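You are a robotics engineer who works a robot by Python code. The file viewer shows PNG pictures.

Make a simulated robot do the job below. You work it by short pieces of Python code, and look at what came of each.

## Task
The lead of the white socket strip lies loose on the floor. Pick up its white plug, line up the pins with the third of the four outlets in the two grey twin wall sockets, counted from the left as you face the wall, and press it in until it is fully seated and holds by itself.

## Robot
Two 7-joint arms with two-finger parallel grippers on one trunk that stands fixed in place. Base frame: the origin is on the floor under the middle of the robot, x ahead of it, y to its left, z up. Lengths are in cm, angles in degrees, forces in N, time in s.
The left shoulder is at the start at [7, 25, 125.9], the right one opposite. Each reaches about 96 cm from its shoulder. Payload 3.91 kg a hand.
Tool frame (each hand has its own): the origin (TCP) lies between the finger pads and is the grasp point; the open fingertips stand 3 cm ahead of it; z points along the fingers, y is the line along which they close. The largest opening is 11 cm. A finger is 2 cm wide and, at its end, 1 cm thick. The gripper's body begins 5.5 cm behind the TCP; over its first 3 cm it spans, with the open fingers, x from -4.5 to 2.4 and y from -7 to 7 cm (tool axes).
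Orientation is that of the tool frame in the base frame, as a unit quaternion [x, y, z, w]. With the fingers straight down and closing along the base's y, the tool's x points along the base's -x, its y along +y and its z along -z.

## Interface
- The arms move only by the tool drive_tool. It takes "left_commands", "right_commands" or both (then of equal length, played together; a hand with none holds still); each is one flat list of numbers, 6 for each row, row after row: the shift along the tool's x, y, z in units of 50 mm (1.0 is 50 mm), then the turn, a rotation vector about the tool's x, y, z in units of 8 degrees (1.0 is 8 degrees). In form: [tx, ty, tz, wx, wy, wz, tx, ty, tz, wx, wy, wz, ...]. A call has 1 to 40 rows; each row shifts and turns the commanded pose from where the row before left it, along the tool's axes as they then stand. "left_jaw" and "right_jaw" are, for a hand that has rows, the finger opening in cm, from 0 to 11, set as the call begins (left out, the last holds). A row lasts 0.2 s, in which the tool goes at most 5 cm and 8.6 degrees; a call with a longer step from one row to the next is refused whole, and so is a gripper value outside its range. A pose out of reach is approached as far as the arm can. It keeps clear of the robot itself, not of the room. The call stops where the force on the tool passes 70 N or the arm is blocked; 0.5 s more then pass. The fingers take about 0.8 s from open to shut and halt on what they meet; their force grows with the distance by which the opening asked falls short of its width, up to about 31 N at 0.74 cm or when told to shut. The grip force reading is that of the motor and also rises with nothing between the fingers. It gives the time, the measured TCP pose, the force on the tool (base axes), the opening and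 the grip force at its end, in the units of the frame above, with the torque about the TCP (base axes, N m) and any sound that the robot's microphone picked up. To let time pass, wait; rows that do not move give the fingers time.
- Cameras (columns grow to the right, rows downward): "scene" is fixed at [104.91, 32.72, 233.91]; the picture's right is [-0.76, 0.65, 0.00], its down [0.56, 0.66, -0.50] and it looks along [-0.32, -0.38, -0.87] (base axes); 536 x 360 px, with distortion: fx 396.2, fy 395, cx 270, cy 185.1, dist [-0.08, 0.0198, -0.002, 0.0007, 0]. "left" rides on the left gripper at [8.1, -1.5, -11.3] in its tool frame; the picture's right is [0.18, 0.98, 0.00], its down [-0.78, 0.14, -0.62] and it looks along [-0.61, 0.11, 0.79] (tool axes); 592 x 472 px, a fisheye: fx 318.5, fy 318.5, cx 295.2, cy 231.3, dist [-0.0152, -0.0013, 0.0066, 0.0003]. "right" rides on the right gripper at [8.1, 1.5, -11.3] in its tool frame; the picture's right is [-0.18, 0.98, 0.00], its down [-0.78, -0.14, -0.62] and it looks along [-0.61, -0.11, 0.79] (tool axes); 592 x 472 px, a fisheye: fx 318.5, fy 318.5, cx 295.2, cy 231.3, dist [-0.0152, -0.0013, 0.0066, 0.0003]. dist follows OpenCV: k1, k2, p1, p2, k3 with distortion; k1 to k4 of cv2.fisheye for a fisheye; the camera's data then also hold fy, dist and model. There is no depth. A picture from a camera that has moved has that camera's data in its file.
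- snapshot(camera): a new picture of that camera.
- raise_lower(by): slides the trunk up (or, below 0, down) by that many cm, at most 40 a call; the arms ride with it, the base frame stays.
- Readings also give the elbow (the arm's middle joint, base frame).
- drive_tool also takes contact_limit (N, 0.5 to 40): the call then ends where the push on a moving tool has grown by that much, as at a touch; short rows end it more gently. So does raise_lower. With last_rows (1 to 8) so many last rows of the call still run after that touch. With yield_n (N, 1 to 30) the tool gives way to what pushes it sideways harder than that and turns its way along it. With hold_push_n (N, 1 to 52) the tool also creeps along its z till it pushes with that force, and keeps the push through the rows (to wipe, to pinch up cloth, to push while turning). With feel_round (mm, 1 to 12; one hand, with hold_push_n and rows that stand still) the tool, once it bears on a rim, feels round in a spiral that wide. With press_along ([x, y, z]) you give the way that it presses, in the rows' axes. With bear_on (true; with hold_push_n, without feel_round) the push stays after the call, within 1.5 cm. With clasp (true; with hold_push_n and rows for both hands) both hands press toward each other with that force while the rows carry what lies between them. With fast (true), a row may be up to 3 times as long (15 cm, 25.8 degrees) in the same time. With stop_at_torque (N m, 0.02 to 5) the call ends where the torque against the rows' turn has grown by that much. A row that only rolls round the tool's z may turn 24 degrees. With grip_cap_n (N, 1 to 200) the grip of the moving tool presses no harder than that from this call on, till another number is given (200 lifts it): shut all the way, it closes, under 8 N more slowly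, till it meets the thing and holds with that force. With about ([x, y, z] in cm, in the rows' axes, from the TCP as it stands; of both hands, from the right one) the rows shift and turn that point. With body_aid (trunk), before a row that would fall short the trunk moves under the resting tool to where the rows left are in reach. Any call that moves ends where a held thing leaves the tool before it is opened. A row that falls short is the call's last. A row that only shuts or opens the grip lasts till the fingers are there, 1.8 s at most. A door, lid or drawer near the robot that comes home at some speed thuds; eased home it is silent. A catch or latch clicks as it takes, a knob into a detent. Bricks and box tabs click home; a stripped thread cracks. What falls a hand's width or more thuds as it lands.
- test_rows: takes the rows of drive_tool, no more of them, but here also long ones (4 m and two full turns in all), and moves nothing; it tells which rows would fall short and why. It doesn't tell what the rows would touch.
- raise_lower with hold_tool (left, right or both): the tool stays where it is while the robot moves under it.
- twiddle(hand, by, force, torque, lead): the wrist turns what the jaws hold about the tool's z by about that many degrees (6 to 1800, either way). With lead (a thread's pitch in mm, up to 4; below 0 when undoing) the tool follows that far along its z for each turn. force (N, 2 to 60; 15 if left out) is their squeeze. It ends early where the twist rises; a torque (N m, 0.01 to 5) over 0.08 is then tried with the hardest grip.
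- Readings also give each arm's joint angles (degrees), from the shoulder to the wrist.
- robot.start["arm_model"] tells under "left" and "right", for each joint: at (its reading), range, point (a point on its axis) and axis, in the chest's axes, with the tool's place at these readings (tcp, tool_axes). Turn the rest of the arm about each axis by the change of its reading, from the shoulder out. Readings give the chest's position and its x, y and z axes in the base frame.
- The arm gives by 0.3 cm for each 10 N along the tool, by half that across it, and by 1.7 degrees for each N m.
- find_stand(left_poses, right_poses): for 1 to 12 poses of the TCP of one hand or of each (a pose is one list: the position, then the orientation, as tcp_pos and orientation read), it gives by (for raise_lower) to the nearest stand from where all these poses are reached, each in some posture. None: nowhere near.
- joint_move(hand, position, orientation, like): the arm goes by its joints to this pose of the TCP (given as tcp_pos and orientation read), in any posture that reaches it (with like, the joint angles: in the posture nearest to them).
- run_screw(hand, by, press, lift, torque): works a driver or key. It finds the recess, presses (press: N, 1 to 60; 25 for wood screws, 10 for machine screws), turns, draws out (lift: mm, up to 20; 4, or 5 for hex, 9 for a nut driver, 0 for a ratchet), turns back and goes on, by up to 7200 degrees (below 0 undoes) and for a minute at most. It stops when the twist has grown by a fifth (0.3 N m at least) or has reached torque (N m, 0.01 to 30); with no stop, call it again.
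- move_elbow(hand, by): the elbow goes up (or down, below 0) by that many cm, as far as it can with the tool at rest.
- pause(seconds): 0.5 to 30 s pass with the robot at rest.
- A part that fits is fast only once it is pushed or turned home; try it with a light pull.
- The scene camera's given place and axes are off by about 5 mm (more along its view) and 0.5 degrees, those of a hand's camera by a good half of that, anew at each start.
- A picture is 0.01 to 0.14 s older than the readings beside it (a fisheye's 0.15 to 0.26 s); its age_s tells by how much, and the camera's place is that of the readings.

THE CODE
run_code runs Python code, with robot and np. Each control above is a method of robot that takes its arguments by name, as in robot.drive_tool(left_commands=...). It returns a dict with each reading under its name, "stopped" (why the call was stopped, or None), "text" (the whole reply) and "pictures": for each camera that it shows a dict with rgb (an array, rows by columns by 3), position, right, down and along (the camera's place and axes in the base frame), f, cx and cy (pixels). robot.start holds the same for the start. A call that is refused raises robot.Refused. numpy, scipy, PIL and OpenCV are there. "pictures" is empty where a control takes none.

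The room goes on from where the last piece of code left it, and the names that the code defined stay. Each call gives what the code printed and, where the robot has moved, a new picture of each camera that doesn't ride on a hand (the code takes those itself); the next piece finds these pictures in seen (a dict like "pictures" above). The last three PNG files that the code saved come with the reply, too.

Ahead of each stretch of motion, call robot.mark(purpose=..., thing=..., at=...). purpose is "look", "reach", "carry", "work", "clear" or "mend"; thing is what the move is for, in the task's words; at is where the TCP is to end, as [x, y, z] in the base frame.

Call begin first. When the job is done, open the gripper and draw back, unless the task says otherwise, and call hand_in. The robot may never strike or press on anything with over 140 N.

Request:
begin()

```text
The code runs in /workdir/runs/start0.
clock: 0.0
left_tcp_pos: [56.92, 10.08, 159.28]
left_orientation: [-0.001, 1.0, -0.001, 0.001]
left_contact_force: [0.1, 0.1, -0.5]
left_torque: [0.02, 0.02, -0.04]
left_grip_width: 10.99
left_grip_force: 0.0
left_joint angles: [153.4, -0.9, -146.6, 40.7, -15.1, 115.0, -155.7]
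left_elbow: [26.25, 23.29, 160.87]
right_tcp_pos: [29.67, -18.28, 156.73]
right_orientation: [0.001, 1.0, 0.001, 0.0]
right_contact_force: [-0.2, 0.5, 0.2]
right_torque: [0.03, -0.02, 0.0]
right_grip_width: 11.0
right_grip_force: 0.0
right_joint angles: [-4.1, 146.1, 61.6, 94.9, -20.9, 112.4, -122.9]
right_elbow: [10.28, -45.68, 159.93]
trunk travel left (down, up): [-69.4, 24.6]
chest position: [0.3, -0.09, 125.89]
chest axes: [[1.0, 0.0002, -0.0026], [-0.0002, 1.0, 0.0007], [0.0026, -0.0007, 1.0]]
at 0 s; pictures: scene
```

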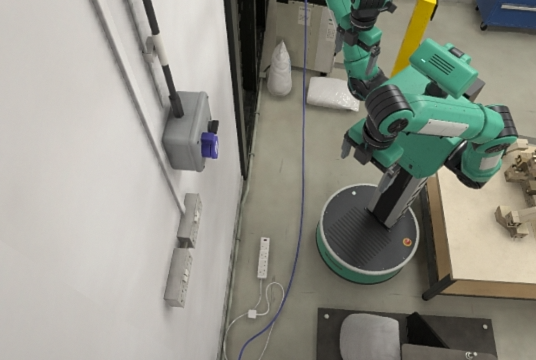

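```python
from PIL import Image
import cv2
print(robot.start.keys())
print(robot.start['text'])
print(robot.start['arm_model'])
for c in ['scene','left','right']:
    r=robot.snapshot(camera=c)
    p=r['pictures'][c]
    print(c,{k:v for k,v in p.items() if k!='rgb'})
    im=Image.fromarray(p['rgb'])
    im=im.resize((im.width*(3 if c=='scene' else 2),im.height*(3 if c=='scene' else 2)),Image.LANCZOS)
    im.save(c+'.png')
```

```text
dict_keys(['stopped', 'text', 'clock', 'left_tcp_pos', 'left_orientation', 'left_contact_force', 'left_torque', 'left_grip_width', 'left_grip_force', 'left_joint angles', 'left_elbow', 'right_tcp_pos', 'right_orientation', 'right_contact_force', 'right_torque', 'right_grip_width', 'right_grip_force', 'right_joint angles', 'right_elbow', 'trunk travel left (down, up)', 'chest position', 'chest axes', 'pictures', 'arm_model'])
clock: 0.0
left_tcp_pos: [56.92, 10.08, 159.28]
left_orientation: [-0.001, 1.0, -0.001, 0.001]
left_contact_force: [0.1, 0.1, -0.5]
left_torque: [0.02, 0.02, -0.04]
left_grip_width: 10.99
left_grip_force: 0.0
left_joint angles: [153.4, -0.9, -146.6, 40.7, -15.1, 115.0, -155.7]
left_elbow: [26.25, 23.29, 160.87]
right_tcp_pos: [29.67, -18.28, 156.73]
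right_orientation: [0.001, 1.0, 0.001, 0.0]
right_contact_force: [-0.2, 0.5, 0.2]
right_torque: [0.03, -0.02, 0.0]
right_grip_width: 11.0
right_grip_force: 0.0
right_joint angles: [-4.1, 146.1, 61.6, 94.9, -20.9, 112.4, -122.9]
right_elbow: [10.28, -45.68, 159.93]
trunk travel left (down, up): [-69.4, 24.6]
chest position: [0.3, -0.09, 125.89]
chest axes: [[1.0, 0.0002, -0.0026], [-0.0002, 1.0, 0.0007], [0.0026, -0.0007, 1.0]]
{'left': {'at': [153.43, -0.91, -146.62, 40.75, -15.08, 115.0, -155.73], 'range': [[-66.0, 170.0], [-23.0, 147.0], [-147.0, 147.0], [2.0, 144.0], [-164.0, 164.0], [-115.0, 115.0], [-172.0, 172.0]], 'point': [[6.67, 17.53, 0.04], [6.67, 25.09, 0.03], [12.01, 24.91, 10.78], [25.95, 23.39, 35.09], [35.14, 19.81, 41.94], [55.84, 10.48, 52.79], [55.89, 10.47, 47.29]], 'axis': [[0.0, -1.0, 0.0007], [-0.8956, 0.0003, 0.4449], [-0.4448, 0.0152, -0.8955], [0.4986, 0.8348, -0.2335], [-0.8226, 0.3707, -0.4311], [0.4103, 0.9119, 0.0012], [-0.009, 0.0027, 1.0]], 'slides': [False, False, False, False, False, False, False], 'tcp': [56.01, 10.43, 33.79], 'tool_axes': [[-1.0, -0.0007, -0.009], [-0.0007, 1.0, -0.0027], [0.009, -0.0027, -1.0]]}, 'right': {'at': [-4.09, 146.1, 61.61, 94.87, -20.87, 112.4, -122.92], 'range': [[-66.0, 170.0], [-23.0, 147.0], [-147.0, 147.0], [2.0, 144.0], [-164.0, 164.0], [-115.0, 115.0], [-172.0, 172.0]], 'point': [[6.67, -17.35, 0.06], [6.67, -24.91, 0.07], [7.35, -31.59, 10.01], [9.97, -45.73, 34.12], [16.1, -37.54, 40.4], [28.72, -18.03, 50.07], [28.75, -18.03, 44.57]], 'axis': [[0.0, -1.0, 0.0007], [-0.9976, 0.0001, 0.0687], [0.0571, -0.5571, 0.8285], [-0.8594, 0.3949, 0.3247], [0.5014, 0.7752, 0.3843], [-0.8386, 0.5447, -0.0044], [0.0056, 0.0005, -1.0]], 'slides': [False, False, False, False, False, False, False], 'tcp': [28.82, -18.02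, 31.07], 'tool_axes': [[-1.0, 0.0014, -0.0056], [0.0014, 1.0, 0.0005], [0.0056, 0.0005, -1.0]]}}
scene {'position': array([104.91,  32.72, 233.91]), 'right': array([-0.7632,  0.6462,  0.    ]), 'down': array([ 0.5601,  0.6616, -0.4986]), 'along': array([-0.3222, -0.3805, -0.8668]), 'f': 396.2, 'cx': 270.0, 'cy': 185.1, 'fy': 395.0, 'dist': array([-0.08  ,  0.0198, -0.002 ,  0.0007,  0.    ]), 'model': 'radial', 'age_s': 0.102}
left {'position': array([ 48.72,   8.9 , 170.65]), 'right': array([-0.1792,  0.9838, -0.0015]), 'down': array([0.7742, 0.142 , 0.6168]), 'along': array([ 0.607 ,  0.1093, -0.7871]), 'f': 318.5, 'cx': 295.2, 'cy': 231.3, 'fy': 318.5, 'dist': array([-0.0152, -0.0013,  0.0066,  0.0003]), 'model': 'fisheye', 'age_s': 0.19}
right {'position': array([ 21.47, -16.58, 168.12]), 'right': array([ 1.798e-01,  9.837e-01, -2.000e-04]), 'down': array([ 0.7758, -0.1417,  0.6149]), 'along': array([ 0.6049, -0.1107, -0.7886]), 'f': 318.5, 'cx': 295.2, 'cy': 231.3, 'fy': 318.5, 'dist': array([-0.0152, -0.0013,  0.0066,  0.0003]), 'model': 'fisheye', 'age_s': 0.185}
at 0 s; pictures: scene.png, left.png, right.png
```

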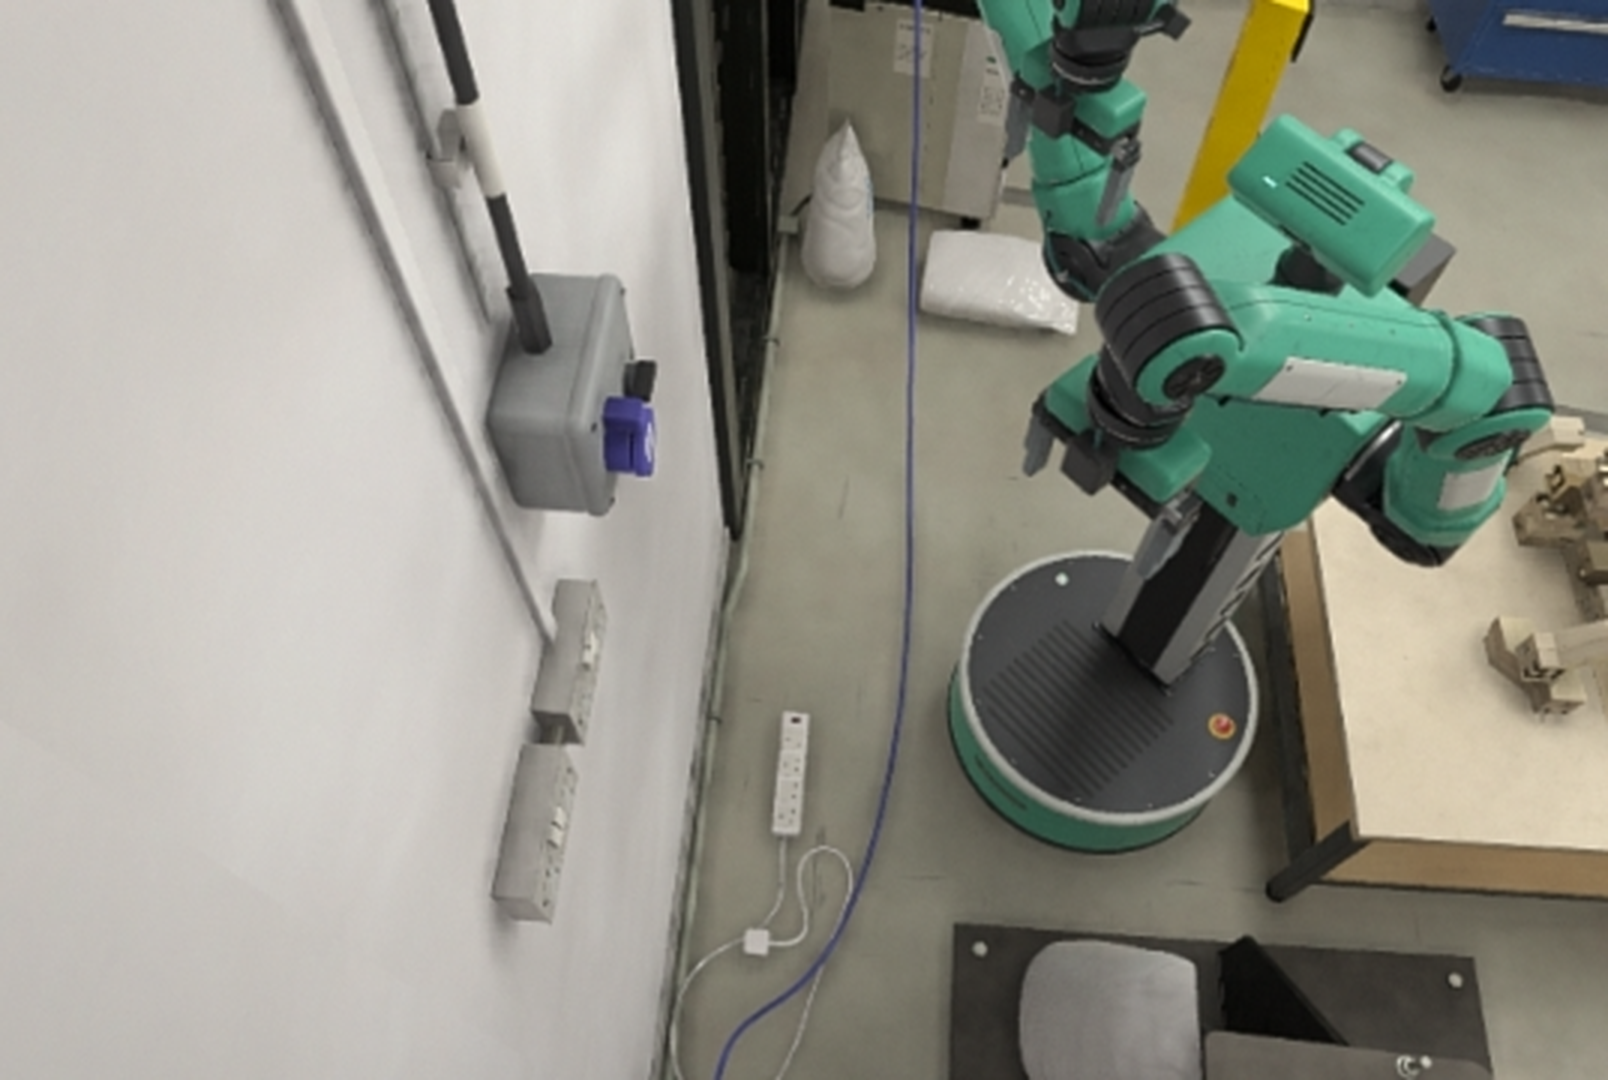

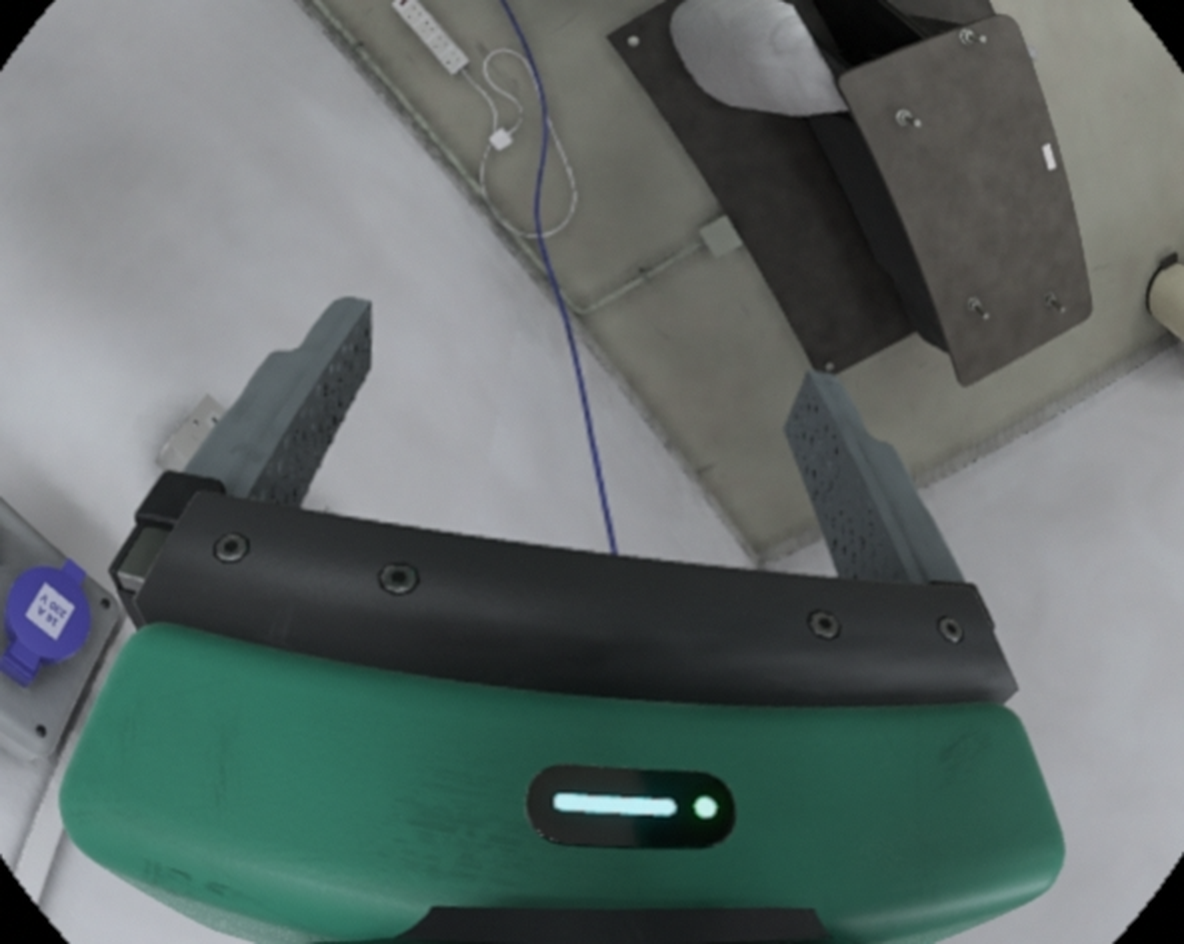

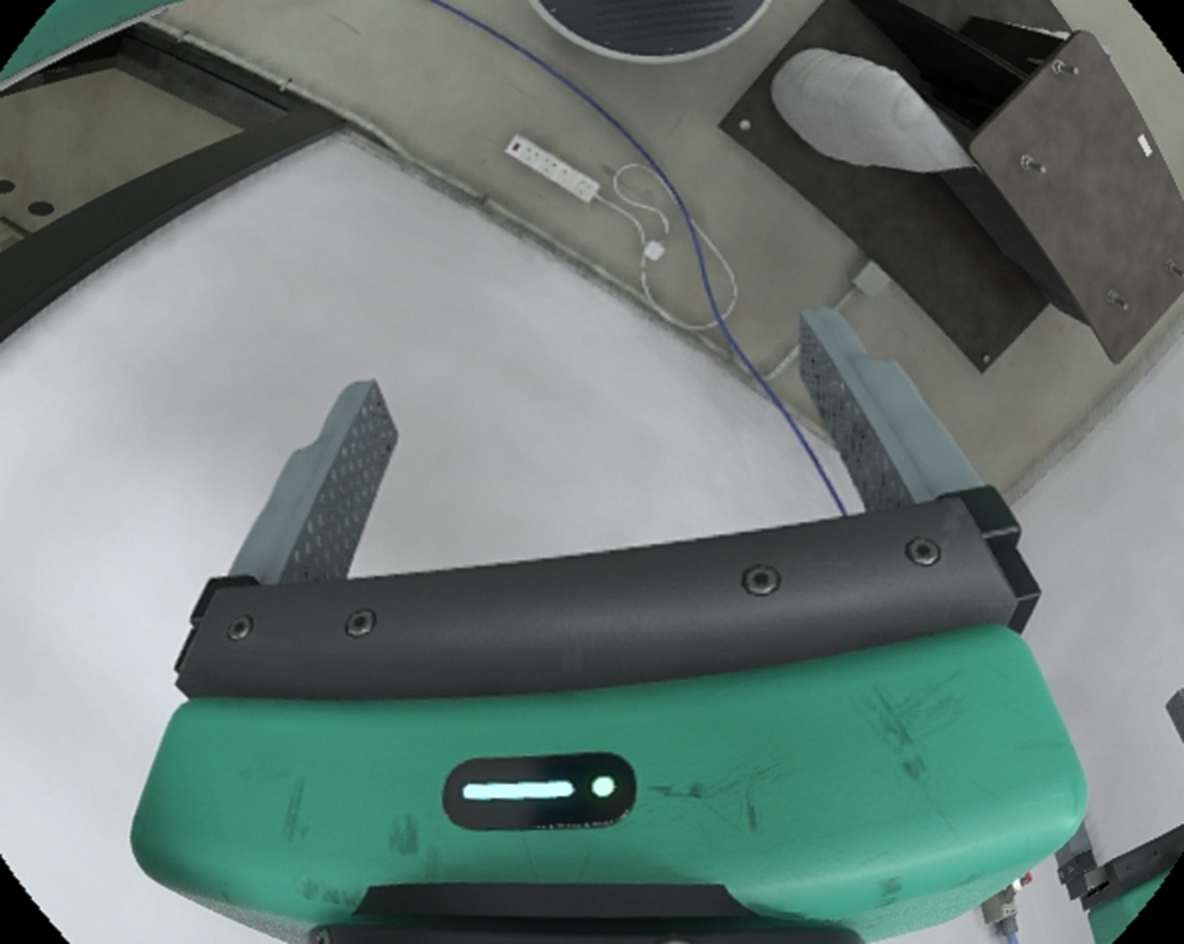

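```python
from scipy.spatial.transform import Rotation as Rot
from scipy.optimize import least_squares
np.set_printoptions(precision=3,suppress=True,linewidth=160)
def snap(c): return robot.snapshot(camera=c)['pictures'][c]
def Kof(p): return np.array([[p['f'],0,p['cx']],[0,p.get('fy',p['f']),p['cy']],[0,0,1.]])
def Rc(p): return np.array([p['right'],p['down'],p['along']]).T
def ray(p,uv):
    uv=np.array(uv,float).reshape(-1,1,2)
    if p['model']=='fisheye':
        m=(uv[:,0]-[p['cx'],p['cy']])/[p['f'],p['fy']]
        td=np.linalg.norm(m,axis=1); t=td.copy(); k=p['dist']
        for i in range(20): t=td/(1+k[0]*t**2+k[1]*t**4+k[2]*t**6+k[3]*t**8)
        d=np.c_[m/np.maximum(td,1e-9)[:,None]*np.sin(t)[:,None],np.cos(t)]
    else:
        n=cv2.undistortPoints(uv,Kof(p),np.array(p['dist']))[:,0]
        d=np.c_[n,np.ones(len(n))]
    d=d@Rc(p).T; d/=np.linalg.norm(d,axis=1)[:,None]
    return d[0] if len(d)==1 else d
def proj(p,X):
    X=np.array(X,float).reshape(-1,3); c=(X-p['position'])@Rc(p)
    if p['model']=='fisheye':
        r=np.linalg.norm(c[:,:2],axis=1); t=np.arctan2(r,c[:,2]);k=p['dist']
        td=t*(1+k[0]*t**2+k[1]*t**4+k[2]*t**6+k[3]*t**8)
        uv=c[:,:2]/np.maximum(r,1e-9)[:,None]*td[:,None]*[p['f'],p['fy']]+[p['cx'],p['cy']]
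    else:
        uv=cv2.projectPoints(c.reshape(-1,1,3),np.zeros(3),np.zeros(3),Kof(p),np.array(p['dist']))[0][:,0]
    return uv[0] if len(uv)==1 else uv
def onplane(p,uv,n=(0,0,1),d=0):
    r=ray(p,uv); n=np.array(n,float); t=(d-n@p['position'])/(r@n)
    return p['position']+ (r*t if r.ndim==1 else r*t[:,None])
def tri(obs):
    A=np.zeros((3,3));b=np.zeros(3)
    for p,uv in obs:
        d=ray(p,uv);M=np.eye(3)-np.outer(d,d);A+=M;b+=M@p['position']
    X=np.linalg.solve(A,b)
    return X,[proj(p,X)-uv for p,uv in obs]
def avg(c,n=8):
    ps=[snap(c) for i in range(n)]
    p=dict(ps[-1]);p['rgb']=np.mean([q['rgb'].astype(float) for q in ps],0).round().astype(np.uint8);return p
def crop(p,box,s,name,grid=10,gain=None):
    x0,y0,x1,y1=box
    a=p['rgb'][y0:y1,x0:x1]
    if gain:
        lo,hi=np.percentile(a,[0.3,99.7]);a=np.clip((a-lo)/(hi-lo)*255,0,255).astype(np.uint8)
    im=cv2.resize(a,None,fx=s,fy=s,interpolation=cv2.INTER_CUBIC)
    for x in range((x0+grid-1)//grid*grid,x1,grid):
        X=int((x-x0+.5)*s);cv2.line(im,(X,0),(X,8),(255,0,0),1);cv2.putText(im,str(x),(X-12,20),0,.38,(255,0,0),1)
    for y in range((y0+grid-1)//grid*grid,y1,grid):
        Y=int((y-y0+.5)*s);cv2.line(im,(0,Y),(8,Y),(255,0,0),1);cv2.putText(im,str(y),(10,Y+4),0,.38,(255,0,0),1)
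    Image.fromarray(im).save(name);return im
S0=avg('scene',4);L0=avg('left',4);R0=avg('right',4)
print('plug',tri([(S0,(757/3-.33,941/3-.33)),(L0,(250,69.3)),(R0,(326.7,124.5))]))
print('strip switch',tri([(S0,(795/3-.33,720/3-.33)),(R0,(258,73.3))]))
for uv in [(735,545),(700,760),(655,1070)]: print('wall base',onplane(S0,np.array(uv)/3))
for uv in [(340,130),(600,270),(740,375)]: print('wall baseR',onplane(R0,np.array(uv)/2))
for uv in [(917,20),(912,300),(908,600),(890,780),(850,905),(800,985),(735,1035),(720,1075)]: print('blue S',onplane(S0,np.array(uv)/3))
for uv in [(435,2),(560,75),(650,160),(690,220),(715,310),(770,390),(845,512)]: print('blue R',onplane(R0,np.array(uv)/2))
for uv in [(503,2),(540,90),(545,140),(538,220),(570,340),(615,550)]: print('blue L',onplane(L0,np.array(uv)/2))
crop(S0,(150,180,230,320),8,'a.png');crop(S0,(210,230,310,360),8,'b.png');crop(R0,(280,70,380,175),9,'c.png')
print(robot.snapshot(camera='scene')['text'])
```

```text
plug (array([ 80.31 , -10.451,  -1.563]), [array([2.363, 0.179]), array([-0.881,  2.659]), array([-1.445, -0.76 ])])
strip switch (array([ 45.626, -41.449,  -1.712]), [array([1.119, 0.576]), array([-1.207,  0.898])])
wall base [ 29.273 -83.097  -0.   ]
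wall base [ 67.1   -47.213   0.   ]
wall base [110.782  -4.587   0.   ]
wall baseR [ 27.607 -85.711   0.   ]
wall baseR [ 84.098 -25.342   0.   ]
wall baseR [124.923  11.551   0.   ]
blue S [-132.603 -196.093    0.   ]
blue S [ -51.903 -111.439    0.   ]
blue S [  8.768 -47.097   0.   ]
blue S [ 39.953 -18.563   0.   ]
blue S [63.14  -4.523  0.   ]
blue S [80.42   0.843  0.   ]
blue S [95.564  0.021  0.   ]
blue S [102.115   3.782   0.   ]
blue R [  1.265 -52.025   0.   ]
blue R [ 28.372 -25.584   0.   ]
blue R [55.063 -6.996  0.   ]
blue R [73.396  1.291  0.   ]
blue R [101.679   5.489   0.   ]
blue R [131.958  21.034   0.   ]
blue R [191.209  50.677   0.   ]
blue L [ 41.192 -14.819   0.   ]
blue L [63.772 -1.708  0.   ]
blue L [77.19   1.764  0.   ]
blue L [99.994  3.402  0.   ]
blue L [135.572  18.242   0.   ]
blue L [220.607  49.546   0.   ]
taken
at 0 s; pictures: a.png, b.png, c.png
```

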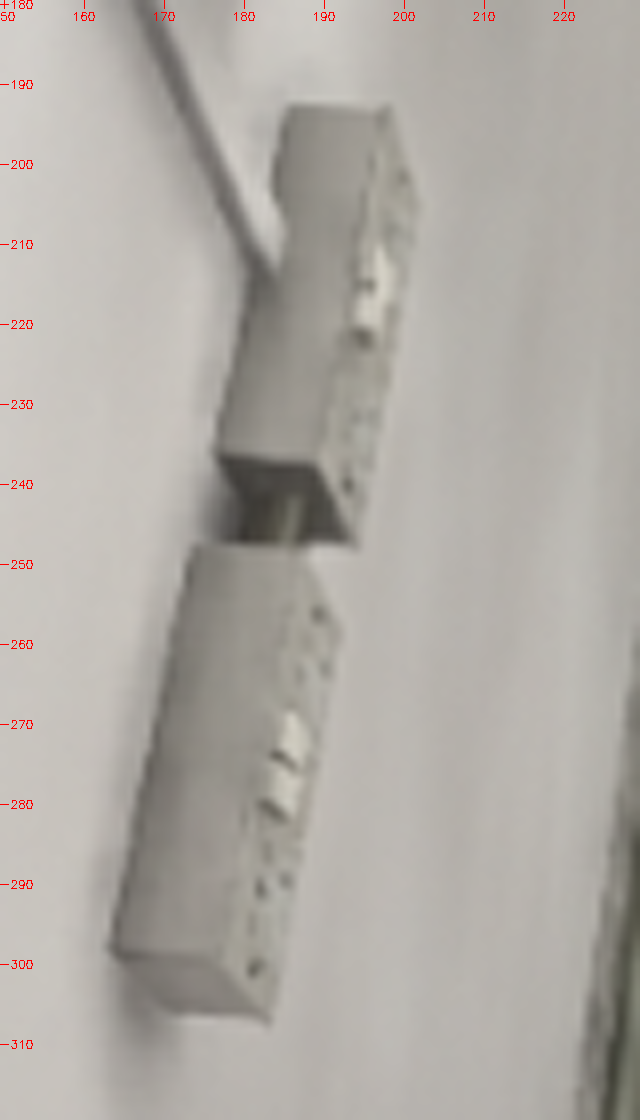

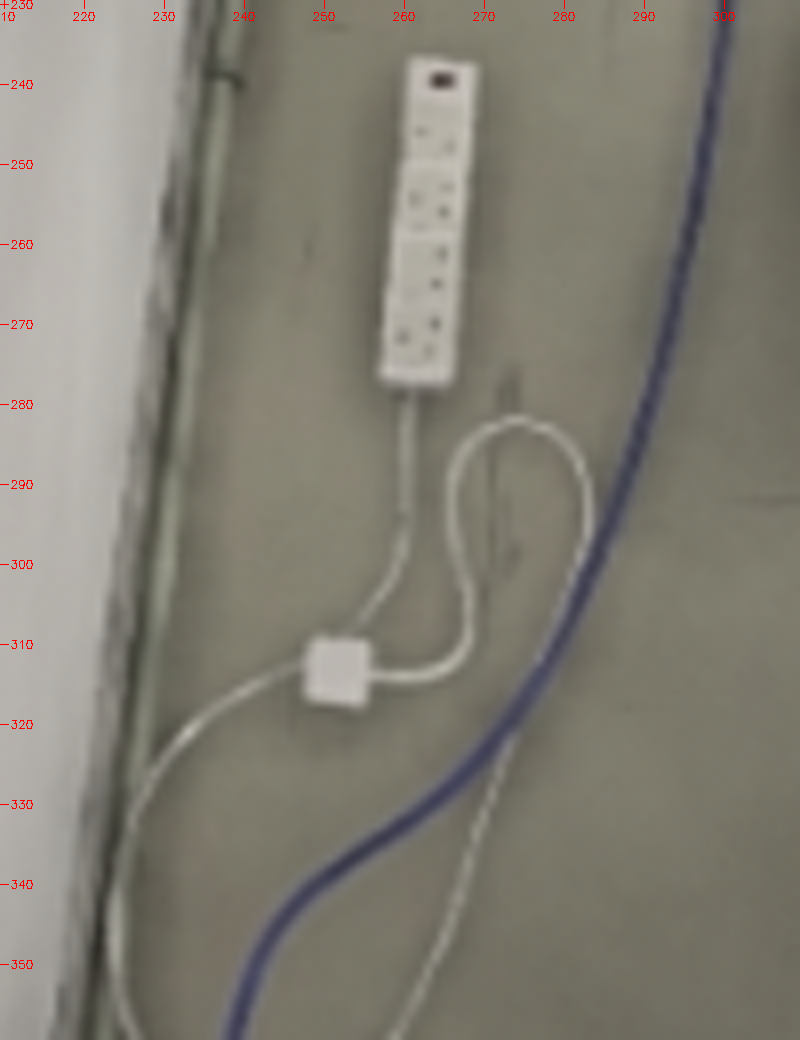

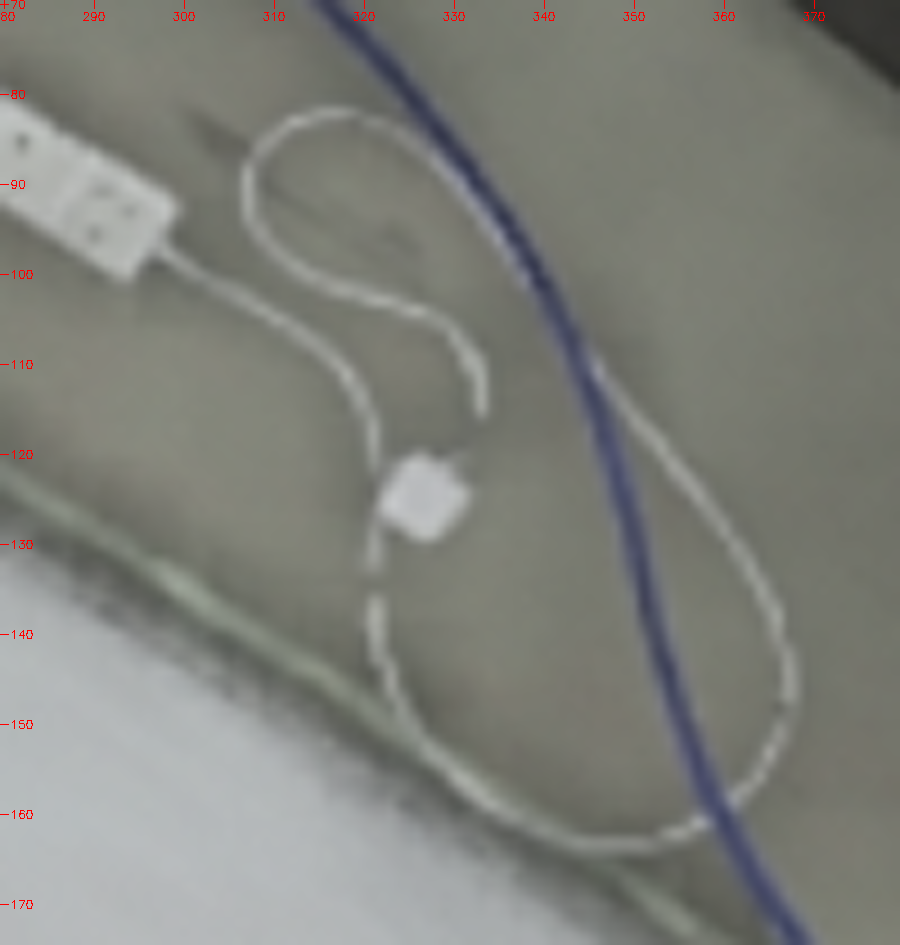

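```python
# fit socket boxes in scene picture
def frame(a): 
    l=np.array([np.cos(a),np.sin(a),0]); n=np.array([-np.sin(a),np.cos(a),0]); return l,n
l,n=frame(np.radians(44.5))
dw=n@np.array([67.1,-47.2,0]);print(dw)
for uv in [(163.5,298),(174,247.5),(176.5,236),(185.5,192.5)]:
    X=onplane(S0,uv,n,dw);print(X,X@l)
for uv in [(176.5,298.7),(186.5,248),(188.7,237),(197.8,192.7),(183.3,307),(194,247.5),(202,205)]:
    X=onplane(S0,uv,n,dw+4);print('front',X,X@l)
for uv in [(490,410),(530,277),(513,505)]:
    X=onplane(S0,np.array(uv)/3,n,dw);print('big box',X,X@l)
crop(L0,(60,180,190,280),8,'a.png');crop(R0,(470,400,592,472),8,'b.png')
# blue hose
def blue(p):
    a=p['rgb'].astype(int);return (a[...,2]-a[...,0]>18)&(a[...,2]-a[...,1]>18)
from scipy.ndimage import distance_transform_edt,map_coordinates
dR=distance_transform_edt(~blue(R0));dS=distance_transform_edt(~blue(S0))
mL=blue(L0)
for v in range(5,275,15):
    us=np.where(mL[v,230:330])[0]
    if len(us)==0: continue
    u=us.mean()+230;r=ray(L0,(u,v));ts=np.arange(40,200,.5);X=L0['position']+ts[:,None]*r
    X=X[X[:,2]>-3]
    a=proj(R0,X);e=map_coordinates(dR,[a[:,1],a[:,0]],order=1,cval=99)
    b=proj(S0,X);e2=map_coordinates(dS,[b[:,1],b[:,0]],order=1,cval=99)
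    print(v,X[e.argmin()],e.min().round(1),X[e2.argmin()],e2.min().round(1))
```

```text
-80.69643283459736
[109.929  -5.112 129.   ] 74.82381465188196
[ 99.768 -15.097 129.386] 60.57830648287763
[ 97.268 -17.554 129.403] 57.07336703630066
[ 87.35  -27.301 130.054] 43.166663340194745
front [107.304  -2.083 130.947] 75.07490779169613
front [ 97.267 -11.947 131.133] 61.001760740509134
front [ 94.929 -14.244 131.17 ] 57.72422341114801
front [ 84.766 -24.232 131.164] 43.47524189053779
front [107.362  -2.027 121.718] 75.15500362190241
front [ 94.806 -14.366 122.542] 57.55121249623173
front [ 84.696 -24.3   122.923] 43.37756490185853
big box [ 87.63  -27.025 158.409] 43.559863312726215
big box [ 77.2   -37.275 158.003] 28.93680710556503
big box [ 89.179 -25.503 147.689] 45.73201957593693
20 [50.947 -8.715 -2.944] 1.4 [50.947 -8.715 -2.944] 33.9
35 [58.509 -3.989  1.422] 1.5 [58.739 -4.293 -2.56 ] 19.9
50 [66.677 -0.911 -2.646] 0.8 [66.677 -0.911 -2.646] 6.4
65 [74.636  1.269 -1.24 ] 0.0 [72.476  1.905 13.084] 2.2
80 [81.625  2.109  6.044] 0.0 [79.078  2.634 18.781] 0.0
110 [94.629  3.739 17.987] 0.0 [100.817   3.043  -2.591] 1.4
125 [98.902  6.318 27.726] 0.0 [102.545   6.131  17.348] 0.9
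140 [107.42    9.832  24.501] 0.0 [90.09   9.557 67.649] 0.4
155 [105.943  12.901  44.588] 0.0 [88.59  11.688 82.816] 0.0
170 [106.936  15.162  56.265] 0.0 [87.908 13.115 93.651] 0.2
185 [110.965  17.366  60.85 ] 0.0 [ 86.116  13.986 104.683] 0.0
200 [113.134  19.036  68.13 ] 0.0 [ 86.891  14.906 109.897] 0.5
215 [115.628  20.669  74.167] 0.0 [ 87.56   15.732 114.641] 1.0
230 [136.349  25.977  55.76 ] 3.5 [ 88.168  16.588 118.93 ] 1.8
245 [165.871  33.126  30.847] 9.9 [ 88.831  17.195 122.783] 2.0
260 [182.258  38.268  25.373] 17.9 [ 89.217  17.806 126.594] 2.4
at 0 s; pictures: a.png, b.png
```

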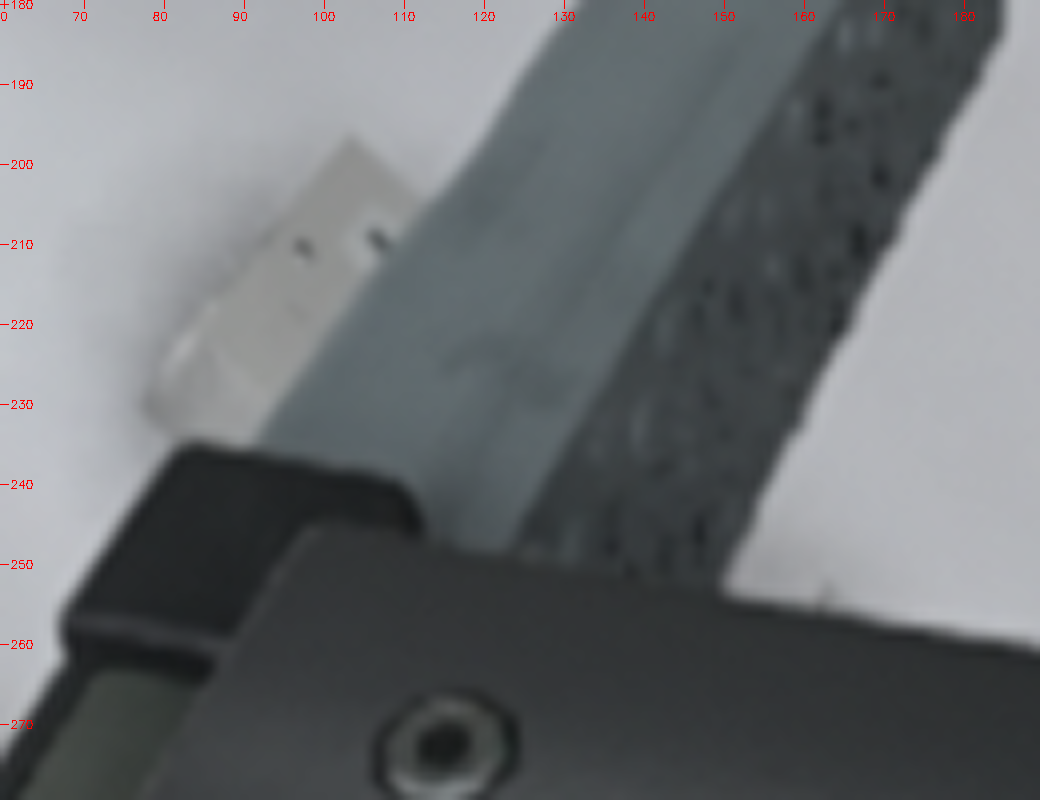

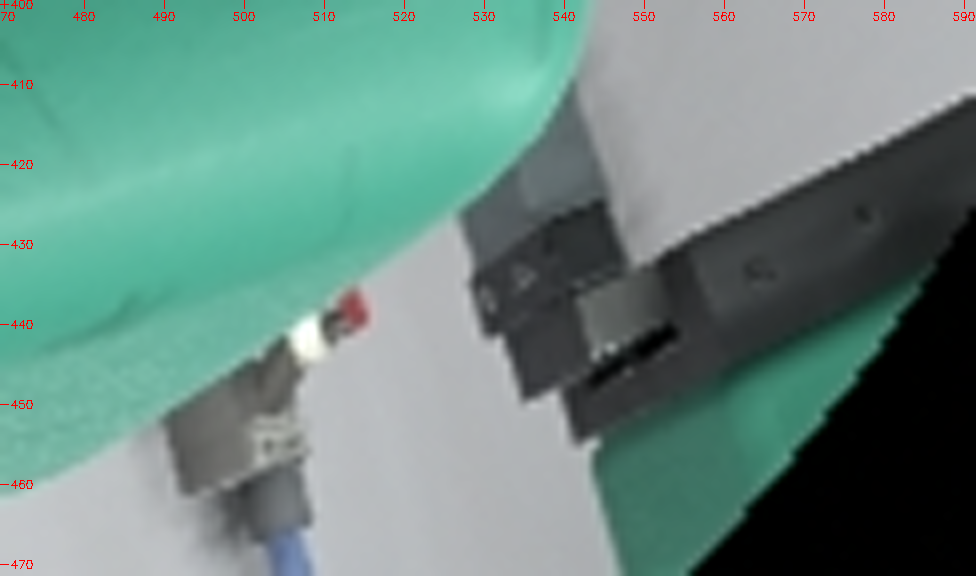

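```python
for p,uv in [(S0,(251.7,313.3)),(L0,(250,69.3)),(R0,(326.7,124.7))]: print(onplane(p,uv,d=4.2))
for uv in [(248.2,309.2),(255.9,309.5),(255.2,317.8),(247.5,316.8),(257,313.8),(263,314)]: print('S',onplane(S0,uv,d=4.2))
def pose(P,R): return list(map(float,P))+list(map(float,Rot.from_matrix(R).as_quat()))
def Rzy(z,y):
    z=np.array(z,float);z/=np.linalg.norm(z);y=np.array(y,float);y-=z*(y@z);y/=np.linalg.norm(y);return np.c_[np.cross(y,z),y,z]
up=np.array([0,0,1.])
P=np.array([78.8,-9.8,3.6])
for hand in ['right','left']:
  for sg in [1,-1]:
    for a,b in [(0,0),(15,0),(30,0),(45,0),(0,15),(15,10),(20,15),(0,25),(30,10)]:
        z=-up-np.tan(np.radians(a))*n+np.tan(np.radians(b))*l
        R=Rzy(z,sg*l)
        r=robot.find_stand(**{hand+'_poses':[pose(P,R)]})
        print(hand,sg,a,b,r['text'][:150])
```

```text
[ 81.99  -10.457   4.2  ]
[77.752 -9.563  4.2  ]
[78.992 -9.966  4.2  ]
S [ 82.055 -13.548   4.2  ]
S [ 78.799 -10.583   4.2  ]
S [82.069 -7.221  4.2  ]
S [ 85.052 -10.462   4.2  ]
S [79.865 -8.299  4.2  ]
S [77.332 -6.015  4.2  ]
right 1 0 0 by: None
right 1 15 0 by: None
right 1 30 0 by: None
right 1 45 0 by: None
right 1 0 15 by: None
right 1 15 10 by: None
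right 1 20 15 by: None
right 1 0 25 by: None
right 1 30 10 by: None
right -1 0 0 by: None
right -1 15 0 by: None
right -1 30 0 by: None
right -1 45 0 by: None
right -1 0 15 by: None
right -1 15 10 by: None
right -1 20 15 by: None
right -1 0 25 by: None
right -1 30 10 by: None
left 1 0 0 by: None
left 1 15 0 by: None
left 1 30 0 by: None
left 1 45 0 by: None
left 1 0 15 by: None
left 1 15 10 by: None
left 1 20 15 by: None
left 1 0 25 by: None
left 1 30 10 by: None
left -1 0 0 by: None
left -1 15 0 by: None
left -1 30 0 by: None
left -1 45 0 by: None
left -1 0 15 by: None
left -1 15 10 by: None
left -1 20 15 by: None
left -1 0 25 by: None
left -1 30 10 by: None
at 0 s; pictures: scene
```

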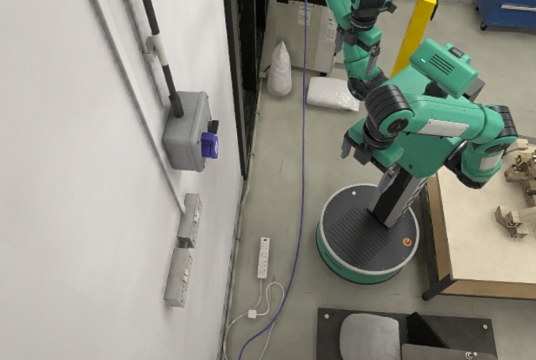

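```python
AM=robot.start['arm_model']
CH0=np.array(robot.start['chest position']);CA=np.array(robot.start['chest axes']).T
def fk(hand,q,ch=CH0,ca=CA):
    m=AM[hand];R=np.eye(3);t=np.zeros(3);pts=[]
    for i in range(7):
        p=np.array(m['point'][i]);a=np.array(m['axis'][i]);a=a/np.linalg.norm(a)
        pts.append(R@p+t)
        Ri=Rot.from_rotvec(a*np.radians(q[i]-m['at'][i])).as_matrix()
        t=t+R@(p-Ri@p);R=R@Ri
    T=R@np.array(m['tcp'])+t;Rt=R@np.array(m['tool_axes']).T
    return ch+ca@T,ca@Rt,ch+np.array(pts)@ca.T
print(fk('right',robot.start['right_joint angles']))
P=np.array([79.0,-10,3.6])
for hand in ['right','left']:
  for az in [-45,-30,-15,0,12,25,45]:
    out=[]
    for t in [15,20,25,30,35,40,50,60,70,80]:
        z=-up*np.cos(np.radians(t))+np.sin(np.radians(t))*np.array([np.cos(np.radians(az)),np.sin(np.radians(az)),0])
        R=Rzy(z,[-np.sin(np.radians(az)),np.cos(np.radians(az)),0])
        r=robot.find_stand(**{hand+'_poses':[pose(P,R)]})
        out.append((t,r.get('by')))
    print(hand,az,out)
print(r)
```

```text
(array([ 29.216, -18.132, 156.85 ]), array([[-1.   ,  0.002,  0.003],
       [ 0.002,  1.   ,  0.   ],
       [-0.003,  0.   , -1.   ]]), array([[  6.974, -17.439, 125.921],
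       [  6.975, -24.999, 125.925],
       [  7.684, -31.686, 135.859],
       [ 10.374, -45.842, 159.951],
       [ 16.522, -37.652, 166.214],
       [ 29.167, -18.142, 175.85 ],
       [ 29.182, -18.142, 170.35 ]]))
right -45 [(15, None), (20, None), (25, None), (30, None), (35, None), (40, None), (50, None), (60, None), (70, None), (80, None)]
right -30 [(15, None), (20, None), (25, None), (30, None), (35, None), (40, None), (50, None), (60, None), (70, None), (80, None)]
right -15 [(15, None), (20, None), (25, None), (30, None), (35, None), (40, None), (50, None), (60, None), (70, None), (80, None)]
right 0 [(15, None), (20, None), (25, None), (30, None), (35, None), (40, None), (50, None), (60, None), (70, None), (80, None)]
right 12 [(15, None), (20, None), (25, None), (30, None), (35, None), (40, None), (50, None), (60, None), (70, None), (80, None)]
right 25 [(15, None), (20, None), (25, None), (30, None), (35, None), (40, None), (50, None), (60, None), (70, None), (80, None)]
right 45 [(15, None), (20, None), (25, None), (30, None), (35, None), (40, None), (50, None), (60, None), (70, None), (80, None)]
left -45 [(15, None), (20, None), (25, None), (30, None), (35, None), (40, None), (50, None), (60, None), (70, None), (80, None)]
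left -30 [(15, None), (20, None), (25, None), (30, None), (35, None), (40, None), (50, None), (60, None), (70, None), (80, None)]
left -15 [(15, None), (20, None), (25, None), (30, None), (35, None), (40, None), (50, None), (60, None), (70, None), (80, None)]
left 0 [(15, None), (20, None), (25, None), (30, None), (35, None), (40, None), (50, None), (60, None), (70, None), (80, None)]
left 12 [(15, None), (20, None), (25, None), (30, None), (35, None), (40, None), (50, None), (60, None), (70, None), (80, None)]
left 25 [(15, None), (20, None), (25, None), (30, None), (35, None), (40, None), (50, None), (60, None), (70, None), (80, None)]
left 45 [(15, None), (20, None), (25, None), (30, None), (35, None), (40, None), (50, None), (60, None), (70, None), (80, None)]
{'stopped': None, 'text': 'by: None', 'by': None, 'pictures': {}}
at 0 s; pictures: scene
```

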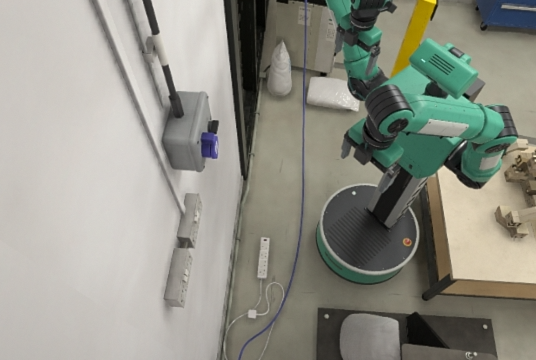

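```python
def zdir(t,az): return -up*np.cos(np.radians(t))+np.sin(np.radians(t))*np.array([np.cos(np.radians(az)),np.sin(np.radians(az)),0])
def Rl(t,az): return Rzy(zdir(t,az),[-np.sin(np.radians(az)),np.cos(np.radians(az)),0])
for t in [0,20,35,50]:
    print(t,[(x,robot.find_stand(right_poses=[pose([x,-10,3.6],Rl(t,12))])['by']) for x in [45,55,60,65,68,70,72,74,76,78]])
Ps=np.array([91.2,-15.7,126])
for hand in ['right','left']:
  for sg in [1,-1]:
    for a in [-20,0,20]:
        z=-n*np.cos(np.radians(a))+up*np.sin(np.radians(a))
        print(hand,sg,a,[robot.find_stand(**{hand+'_poses':[pose(Ps+d*n,Rzy(z,sg*l))]})['by'] for d in [-3,-1.5,0,2,5,10]])
```

```text
0 [(45, -60.0), (55, -60.0), (60, -60.0), (65, None), (68, None), (70, None), (72, None), (74, None), (76, None), (78, None)]
20 [(45, -40.0), (55, -60.0), (60, -60.0), (65, -60.0), (68, -60.0), (70, None), (72, None), (74, None), (76, None), (78, None)]
35 [(45, -60.0), (55, -60.0), (60, -60.0), (65, -60.0), (68, -60.0), (70, -60.0), (72, -60.0), (74, None), (76, None), (78, None)]
50 [(45, -60.0), (55, -60.0), (60, -60.0), (65, -60.0), (68, -60.0), (70, -60.0), (72, -60.0), (74, None), (76, None), (78, None)]
right 1 -20 [None, None, None, None, 0.0, 0.0]
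right 1 0 [None, None, None, None, 0.0, 0.0]
right 1 20 [None, None, None, None, 0.0, 0.0]
right -1 -20 [None, None, None, None, 0.0, 0.0]
right -1 0 [None, None, None, None, 0.0, 0.0]
right -1 20 [None, None, None, None, 0.0, 0.0]
left 1 -20 [None, None, None, None, 0.0, 0.0]
left 1 0 [None, None, None, None, 0.0, 0.0]
left 1 20 [None, None, None, None, 0.0, 0.0]
left -1 -20 [None, None, None, None, 0.0, 0.0]
left -1 0 [None, None, None, None, 0.0, 0.0]
left -1 20 [None, None, None, None, 0.0, 0.0]
at 0 s; pictures: scene
```

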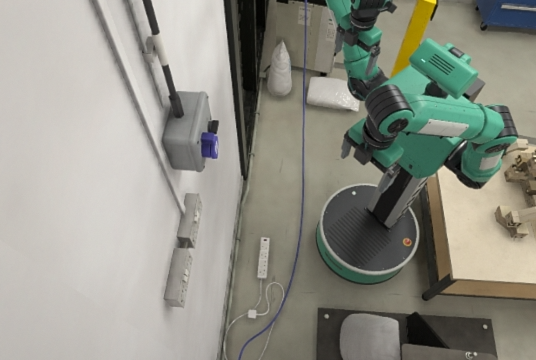

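```python
def getpose(r,hand): return np.array(r[hand+'_tcp_pos'],float),Rot.from_quat(r[hand+'_orientation']).as_matrix()
def rows_from(path,P0,R0_):
    rows=[];P,R=P0,R0_
    for Pn,Rn in path:
        rows+=list(R.T@(Pn-P)/5)+list(np.degrees(Rot.from_matrix(R.T@Rn).as_rotvec())/8);P,R=Pn,Rn
    return [float(x) for x in rows]
def line(P0,Ra,P1,Rb,step=4,rstep=7,nmin=1):
    rv=Rot.from_matrix(Ra.T@Rb).as_rotvec()
    N=int(max(nmin,np.ceil(np.linalg.norm(P1-P0)/step),np.ceil(np.degrees(np.linalg.norm(rv))/rstep)))
    return [(P0+(P1-P0)*s,Ra@Rot.from_rotvec(rv*s).as_matrix()) for s in np.arange(1,N+1)/N]
st=robot.start
for hand in ['right','left']:
  P0,Ra=getpose(st,hand)
  for sg in [1,-1]:
    r=robot.test_rows(**{hand+'_commands':rows_from(line(P0,Ra,Ps,Rzy(-n,sg*l)),P0,Ra)})
    print(hand,sg,r['text'])
print(r)
P0,Ra=getpose(st,'right')
for t,az in [(0,45),(15,45),(20,45),(25,45),(30,45),(15,12),(20,12),(25,12),(30,12),(30,-45),(40,-45),(50,-45)]:
    R=Rzy(zdir(t,az),l);Pg=P+[0,0,69.4]
    r=robot.test_rows(right_commands=rows_from(line(P0,Ra,Pg,R),P0,Ra))
    print(t,az,np.linalg.norm(Pg-19*R[:,2]-[7,-25,125.9]).round(1),r['text'])
```

```text
right 1 right hand would fall short: row 7, 8, 9, 10, 11, 12, 13, 14, 15, 16, 17, 18 (row 7: joint 2 at its end (1 is at the shoulder); short by 0.7 cm and 1.0 degrees; another posture of the arm reaches the last pose; with body_aid the robot looks for a place from which the rows are in reach)
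right -1 right hand would fall short: row 2, 3, 4, 5, 6, 7, 8, 9, 10, 11, 12, 13, 14, 15, 16, 17, 18, 19, 20, 21 (row 2: joint 2, 6 at its end (1 is at the shoulder); short by 3.1 cm and 7.0 degrees; another posture of the arm reaches the last pose; with body_aid the robot looks for a place from which the rows are in reach)
left 1 every row is in reach
left -1 every row is in reach
{'stopped': None, 'text': 'every row is in reach', 'every row is in reach': '', 'pictures': {}}
0 45 81.0 right hand would fall short: row 14, 15, 16, 17, 18, 19, 20, 21, 22, 23, 24, 25 (row 14: joint 1, 2 at its end (1 is at the shoulder); short by 1.6 cm and 1.0 degrees; the last pose is in reach with the trunk moved by -10.0 cm; with body_aid the robot looks for a place from which the rows are in reach)
15 45 77.6 right hand would fall short: row 15, 16, 17, 18, 19, 20, 21, 22, 23, 24, 25 (row 15: joint 1, 2 at its end (1 is at the shoulder); short by 0.4 cm and 0.0 degrees; the last pose is in reach with the trunk moved by -5.0 cm; with body_aid the robot looks for a place from which the rows are in reach)
20 45 76.7 right hand would fall short: row 16, 17, 18, 19, 20, 21, 22, 23, 24, 25 (row 16: joint 1, 2 at its end (1 is at the shoulder); short by 2.7 cm and 1.0 degrees; another posture of the arm reaches the last pose; with body_aid the robot looks for a place from which the rows are in reach)
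25 45 75.9 right hand would fall short: row 16, 17, 18, 19, 20, 21, 22, 23, 24, 25 (row 16: joint 1, 2 at its end (1 is at the shoulder); short by 1.4 cm and 1.0 degrees; another posture of the arm reaches the last pose; with body_aid the robot looks for a place from which the rows are in reach)
30 45 75.2 right hand would fall short: row 17, 18, 19, 20, 21, 22, 23, 24, 25 (row 17: joint 1, 2 at its end (1 is at the shoulder); short by 4.1 cm and 2.0 degrees; another posture of the arm reaches the last pose; with body_aid the robot looks for a place from which the rows are in reach)
15 12 76.8 right hand would fall short: row 15, 16, 17, 18, 19, 20, 21, 22, 23, 24, 25 (row 15: joint 1, 2 at its end (1 is at the shoulder); short by 1.5 cm and 1.0 degrees; another posture of the arm reaches the last pose; with body_aid the robot looks for a place from which the rows are in reach)
20 12 75.7 right hand would fall short: row 16, 17, 18, 19, 20, 21, 22, 23, 24, 25 (row 16: joint 1, 2 at its end (1 is at the shoulder); short by 4.0 cm and 2.0 degrees; another posture of the arm reaches the last pose; with body_aid the robot looks for a place from which the rows are in reach)
25 12 74.6 right hand would fall short: row 16, 17, 18, 19, 20, 21, 22, 23, 24, 25 (row 16: joint 1, 2 at its end (1 is at the shoulder); short by 3.0 cm and 1.0 degrees; another posture of the arm reaches the last pose; with body_aid the robot looks for a place from which the rows are in reach)
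30 12 73.7 right hand would fall short: row 16, 17, 18, 19, 20, 21, 22, 23, 24, 25 (row 16: joint 1, 2 at its end (1 is at the shoulder); short by 2.4 cm and 1.0 degrees; another posture of the arm reaches the last pose; with body_aid the robot looks for a place from which the rows are in reach)
30 -45 77.9 right hand would fall short: row 14, 15, 16, 17, 18, 19, 20, 21, 22, 23, 24, 25 (row 14: joint 1, 2 at its end (1 is at the shoulder); short by 3.8 cm and 2.0 degrees; the last pose is in reach with the trunk moved by -5.0 cm; with body_aid the robot looks for a place from which the rows are in reach)
40 -45 77.7 right hand would fall short: row 13, 14, 15, 16, 17, 18, 19, 20, 21, 22, 23, 24, 25 (row 13: joint 1, 2 at its end (1 is at the shoulder); short by 1.1 cm and 1.0 degrees; the last pose is in reach with the trunk moved by -15.0 cm; with body_aid the robot looks for a place from which the rows are in reach)
50 -45 78.1 right hand would fall short: row 13, 14, 15, 16, 17, 18, 19, 20, 21, 22, 23, 24, 25 (row 13: joint 1, 2 at its end (1 is at the shoulder); short by 2.6 cm and 2.0 degrees; the last pose is in reach with the trunk moved by -15.0 cm; with body_aid the robot looks for a place from which the rows are in reach)
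at 0 s; pictures: scene
```

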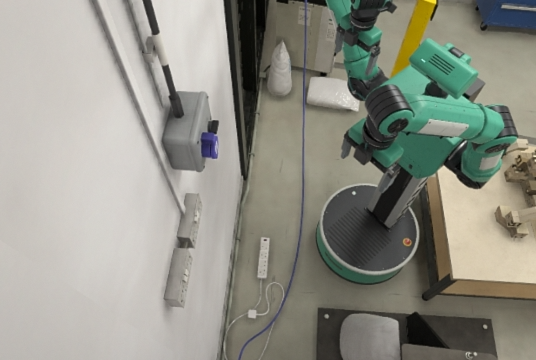

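```python
RG=np.array(AM['right']['range'])
def ik(P,R,q0,ch=CH0,w=0.003,hand='right',ca=CA):
    q0=np.array(q0,float)
    def f(q):
        T,Rt,_=fk(hand,q,ch,ca)
        return np.r_[T-P,np.degrees(Rot.from_matrix(R.T@Rt).as_rotvec())*.5,w*(q-q0)]
    s=least_squares(f,np.clip(q0,RG[:,0]+.1,RG[:,1]-.1),bounds=(RG[:,0],RG[:,1]))
    return s.x,np.linalg.norm(s.fun[:6])
CHlow=CH0-[0,0,69.4]
def Rab(a,b,sg): return Rzy(-up-np.tan(np.radians(a))*n+np.tan(np.radians(b))*l,sg*l)
for sg in [1,-1]:
    Rg=Rab(13,10,sg);Pg=np.array([79,-10,4.1])-1.3*Rg[:,2]
    print('sg',sg,'tool x',Rg[:,0])
    for q0 in [[50,0,0,30,0,0,0],[50,0,60,30,0,0,0],[50,0,-60,30,0,0,0],[50,0,-60,30,90,40,-90],[50,0,60,30,-90,40,-90],[50,0,60,30,90,40,-90],[50,0,-60,30,-90,40,-90]]:
        q,e=ik(Pg,Rg,q0,CHlow);q2,e2=ik(Ps,Rzy(-n,sg*l),q)
        print(q.round(0),round(e,2),fk('right',q,CHlow)[2][3].round(0),'|',q2.round(0),round(e2,2),fk('right',q2)[2][3].round(0))
```

```text
sg 1 tool x [-0.683  0.695 -0.225]
[ 50. -13.   3.  27. -16. -63.  57.] 0.0 [ 38. -16.  33.] | [ 74. -10. -28.  36. -59. -72.  72.] 0.0 [ 45. -17. 117.]
[ 53. -20.  37.  27. -46. -59.  49.] 0.0 [ 38. -12.  35.] | [ 72. -19.  -0.  36. -86. -63.  69.] 0.0 [ 44. -12. 116.]
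[ 53.  -5. -33.  27.  15. -63.  67.] 0.0 [ 40. -20.  34.] | [ 81.  -3. -60.  36. -29. -80.  80.] 0.0 [ 46. -21. 121.]
[  50.  -13.    2.   27.  164.   63. -123.] 0.0 [ 38. -16.  33.] | [  74.  -10.  -28.   36.  121.   72. -108.] 0.0 [ 45. -17. 117.]
[  71.  -23.  123.   27. -124.  -41.   47.] 0.02 [ 42. -11.  43.] | [  73.  -23.   14.   36. -100.  -58.   69.] 0.01 [ 43. -10. 117.]
[  56.  -23.   57.   27.  118.   55. -134.] 0.01 [ 39. -11.  37.] | [  73.  -23.   14.   36.   80.   58. -111.] 0.0 [ 43. -10. 117.]
[  63.    1.  -87.   27. -117.   55. -101.] 0.0 [ 43. -24.  38.] | [  97.   -2. -113.   36. -158.   81.  -83.] 0.0 [ 47. -22. 130.]
sg -1 tool x [ 0.683 -0.695  0.225]
[  52.   -6.  -27.   27.   10.  -63. -115.] 0.0 [ 39. -20.  33.] | [  80.   -4.  -54.   36.  -34.  -79. -102.] 0.0 [ 46. -21. 120.]
[ 71. -23. 124.  27.  56.  40.  47.] 0.0 [ 42. -11.  43.] | [ 73. -23.  14.  36.  80.  58.  69.] 0.01 [ 43. -10. 117.]
[  57.   -1.  -59.   27.   38.  -60. -107.] 0.0 [ 41. -23.  35.] | [ 88.  -1. -84.  36.  -5. -82. -92.] 0.0 [ 47. -22. 125.]
[  65.    1.  -96.   27.   72.  -53. -100.] 0.0 [ 43. -24.  39.] | [ 100.   -4. -123.   36.   32.  -79.  -79.] 0.0 [ 46. -21. 132.]
[  56.  -23.   57.   27.  -62.  -55. -134.] 0.01 [ 39. -11.  37.] | [  73.  -23.   14.   36. -100.  -58. -111.] 0.0 [ 43. -10. 117.]
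[ 56. -23.  57.  27. 118.  55.  46.] 0.01 [ 39. -11.  37.] | [ 73. -23.  14.  36.  80.  58.  69.] 0.0 [ 43. -10. 117.]
[  59.   -0.  -67.   27. -135.   59.   75.] 0.01 [ 41. -23.  36.] | [  95.   -1. -107.   36. -164.   81.   96.] 0.0 [ 47. -22. 129.]
at 0 s; pictures: none, as the robot has not moved
```

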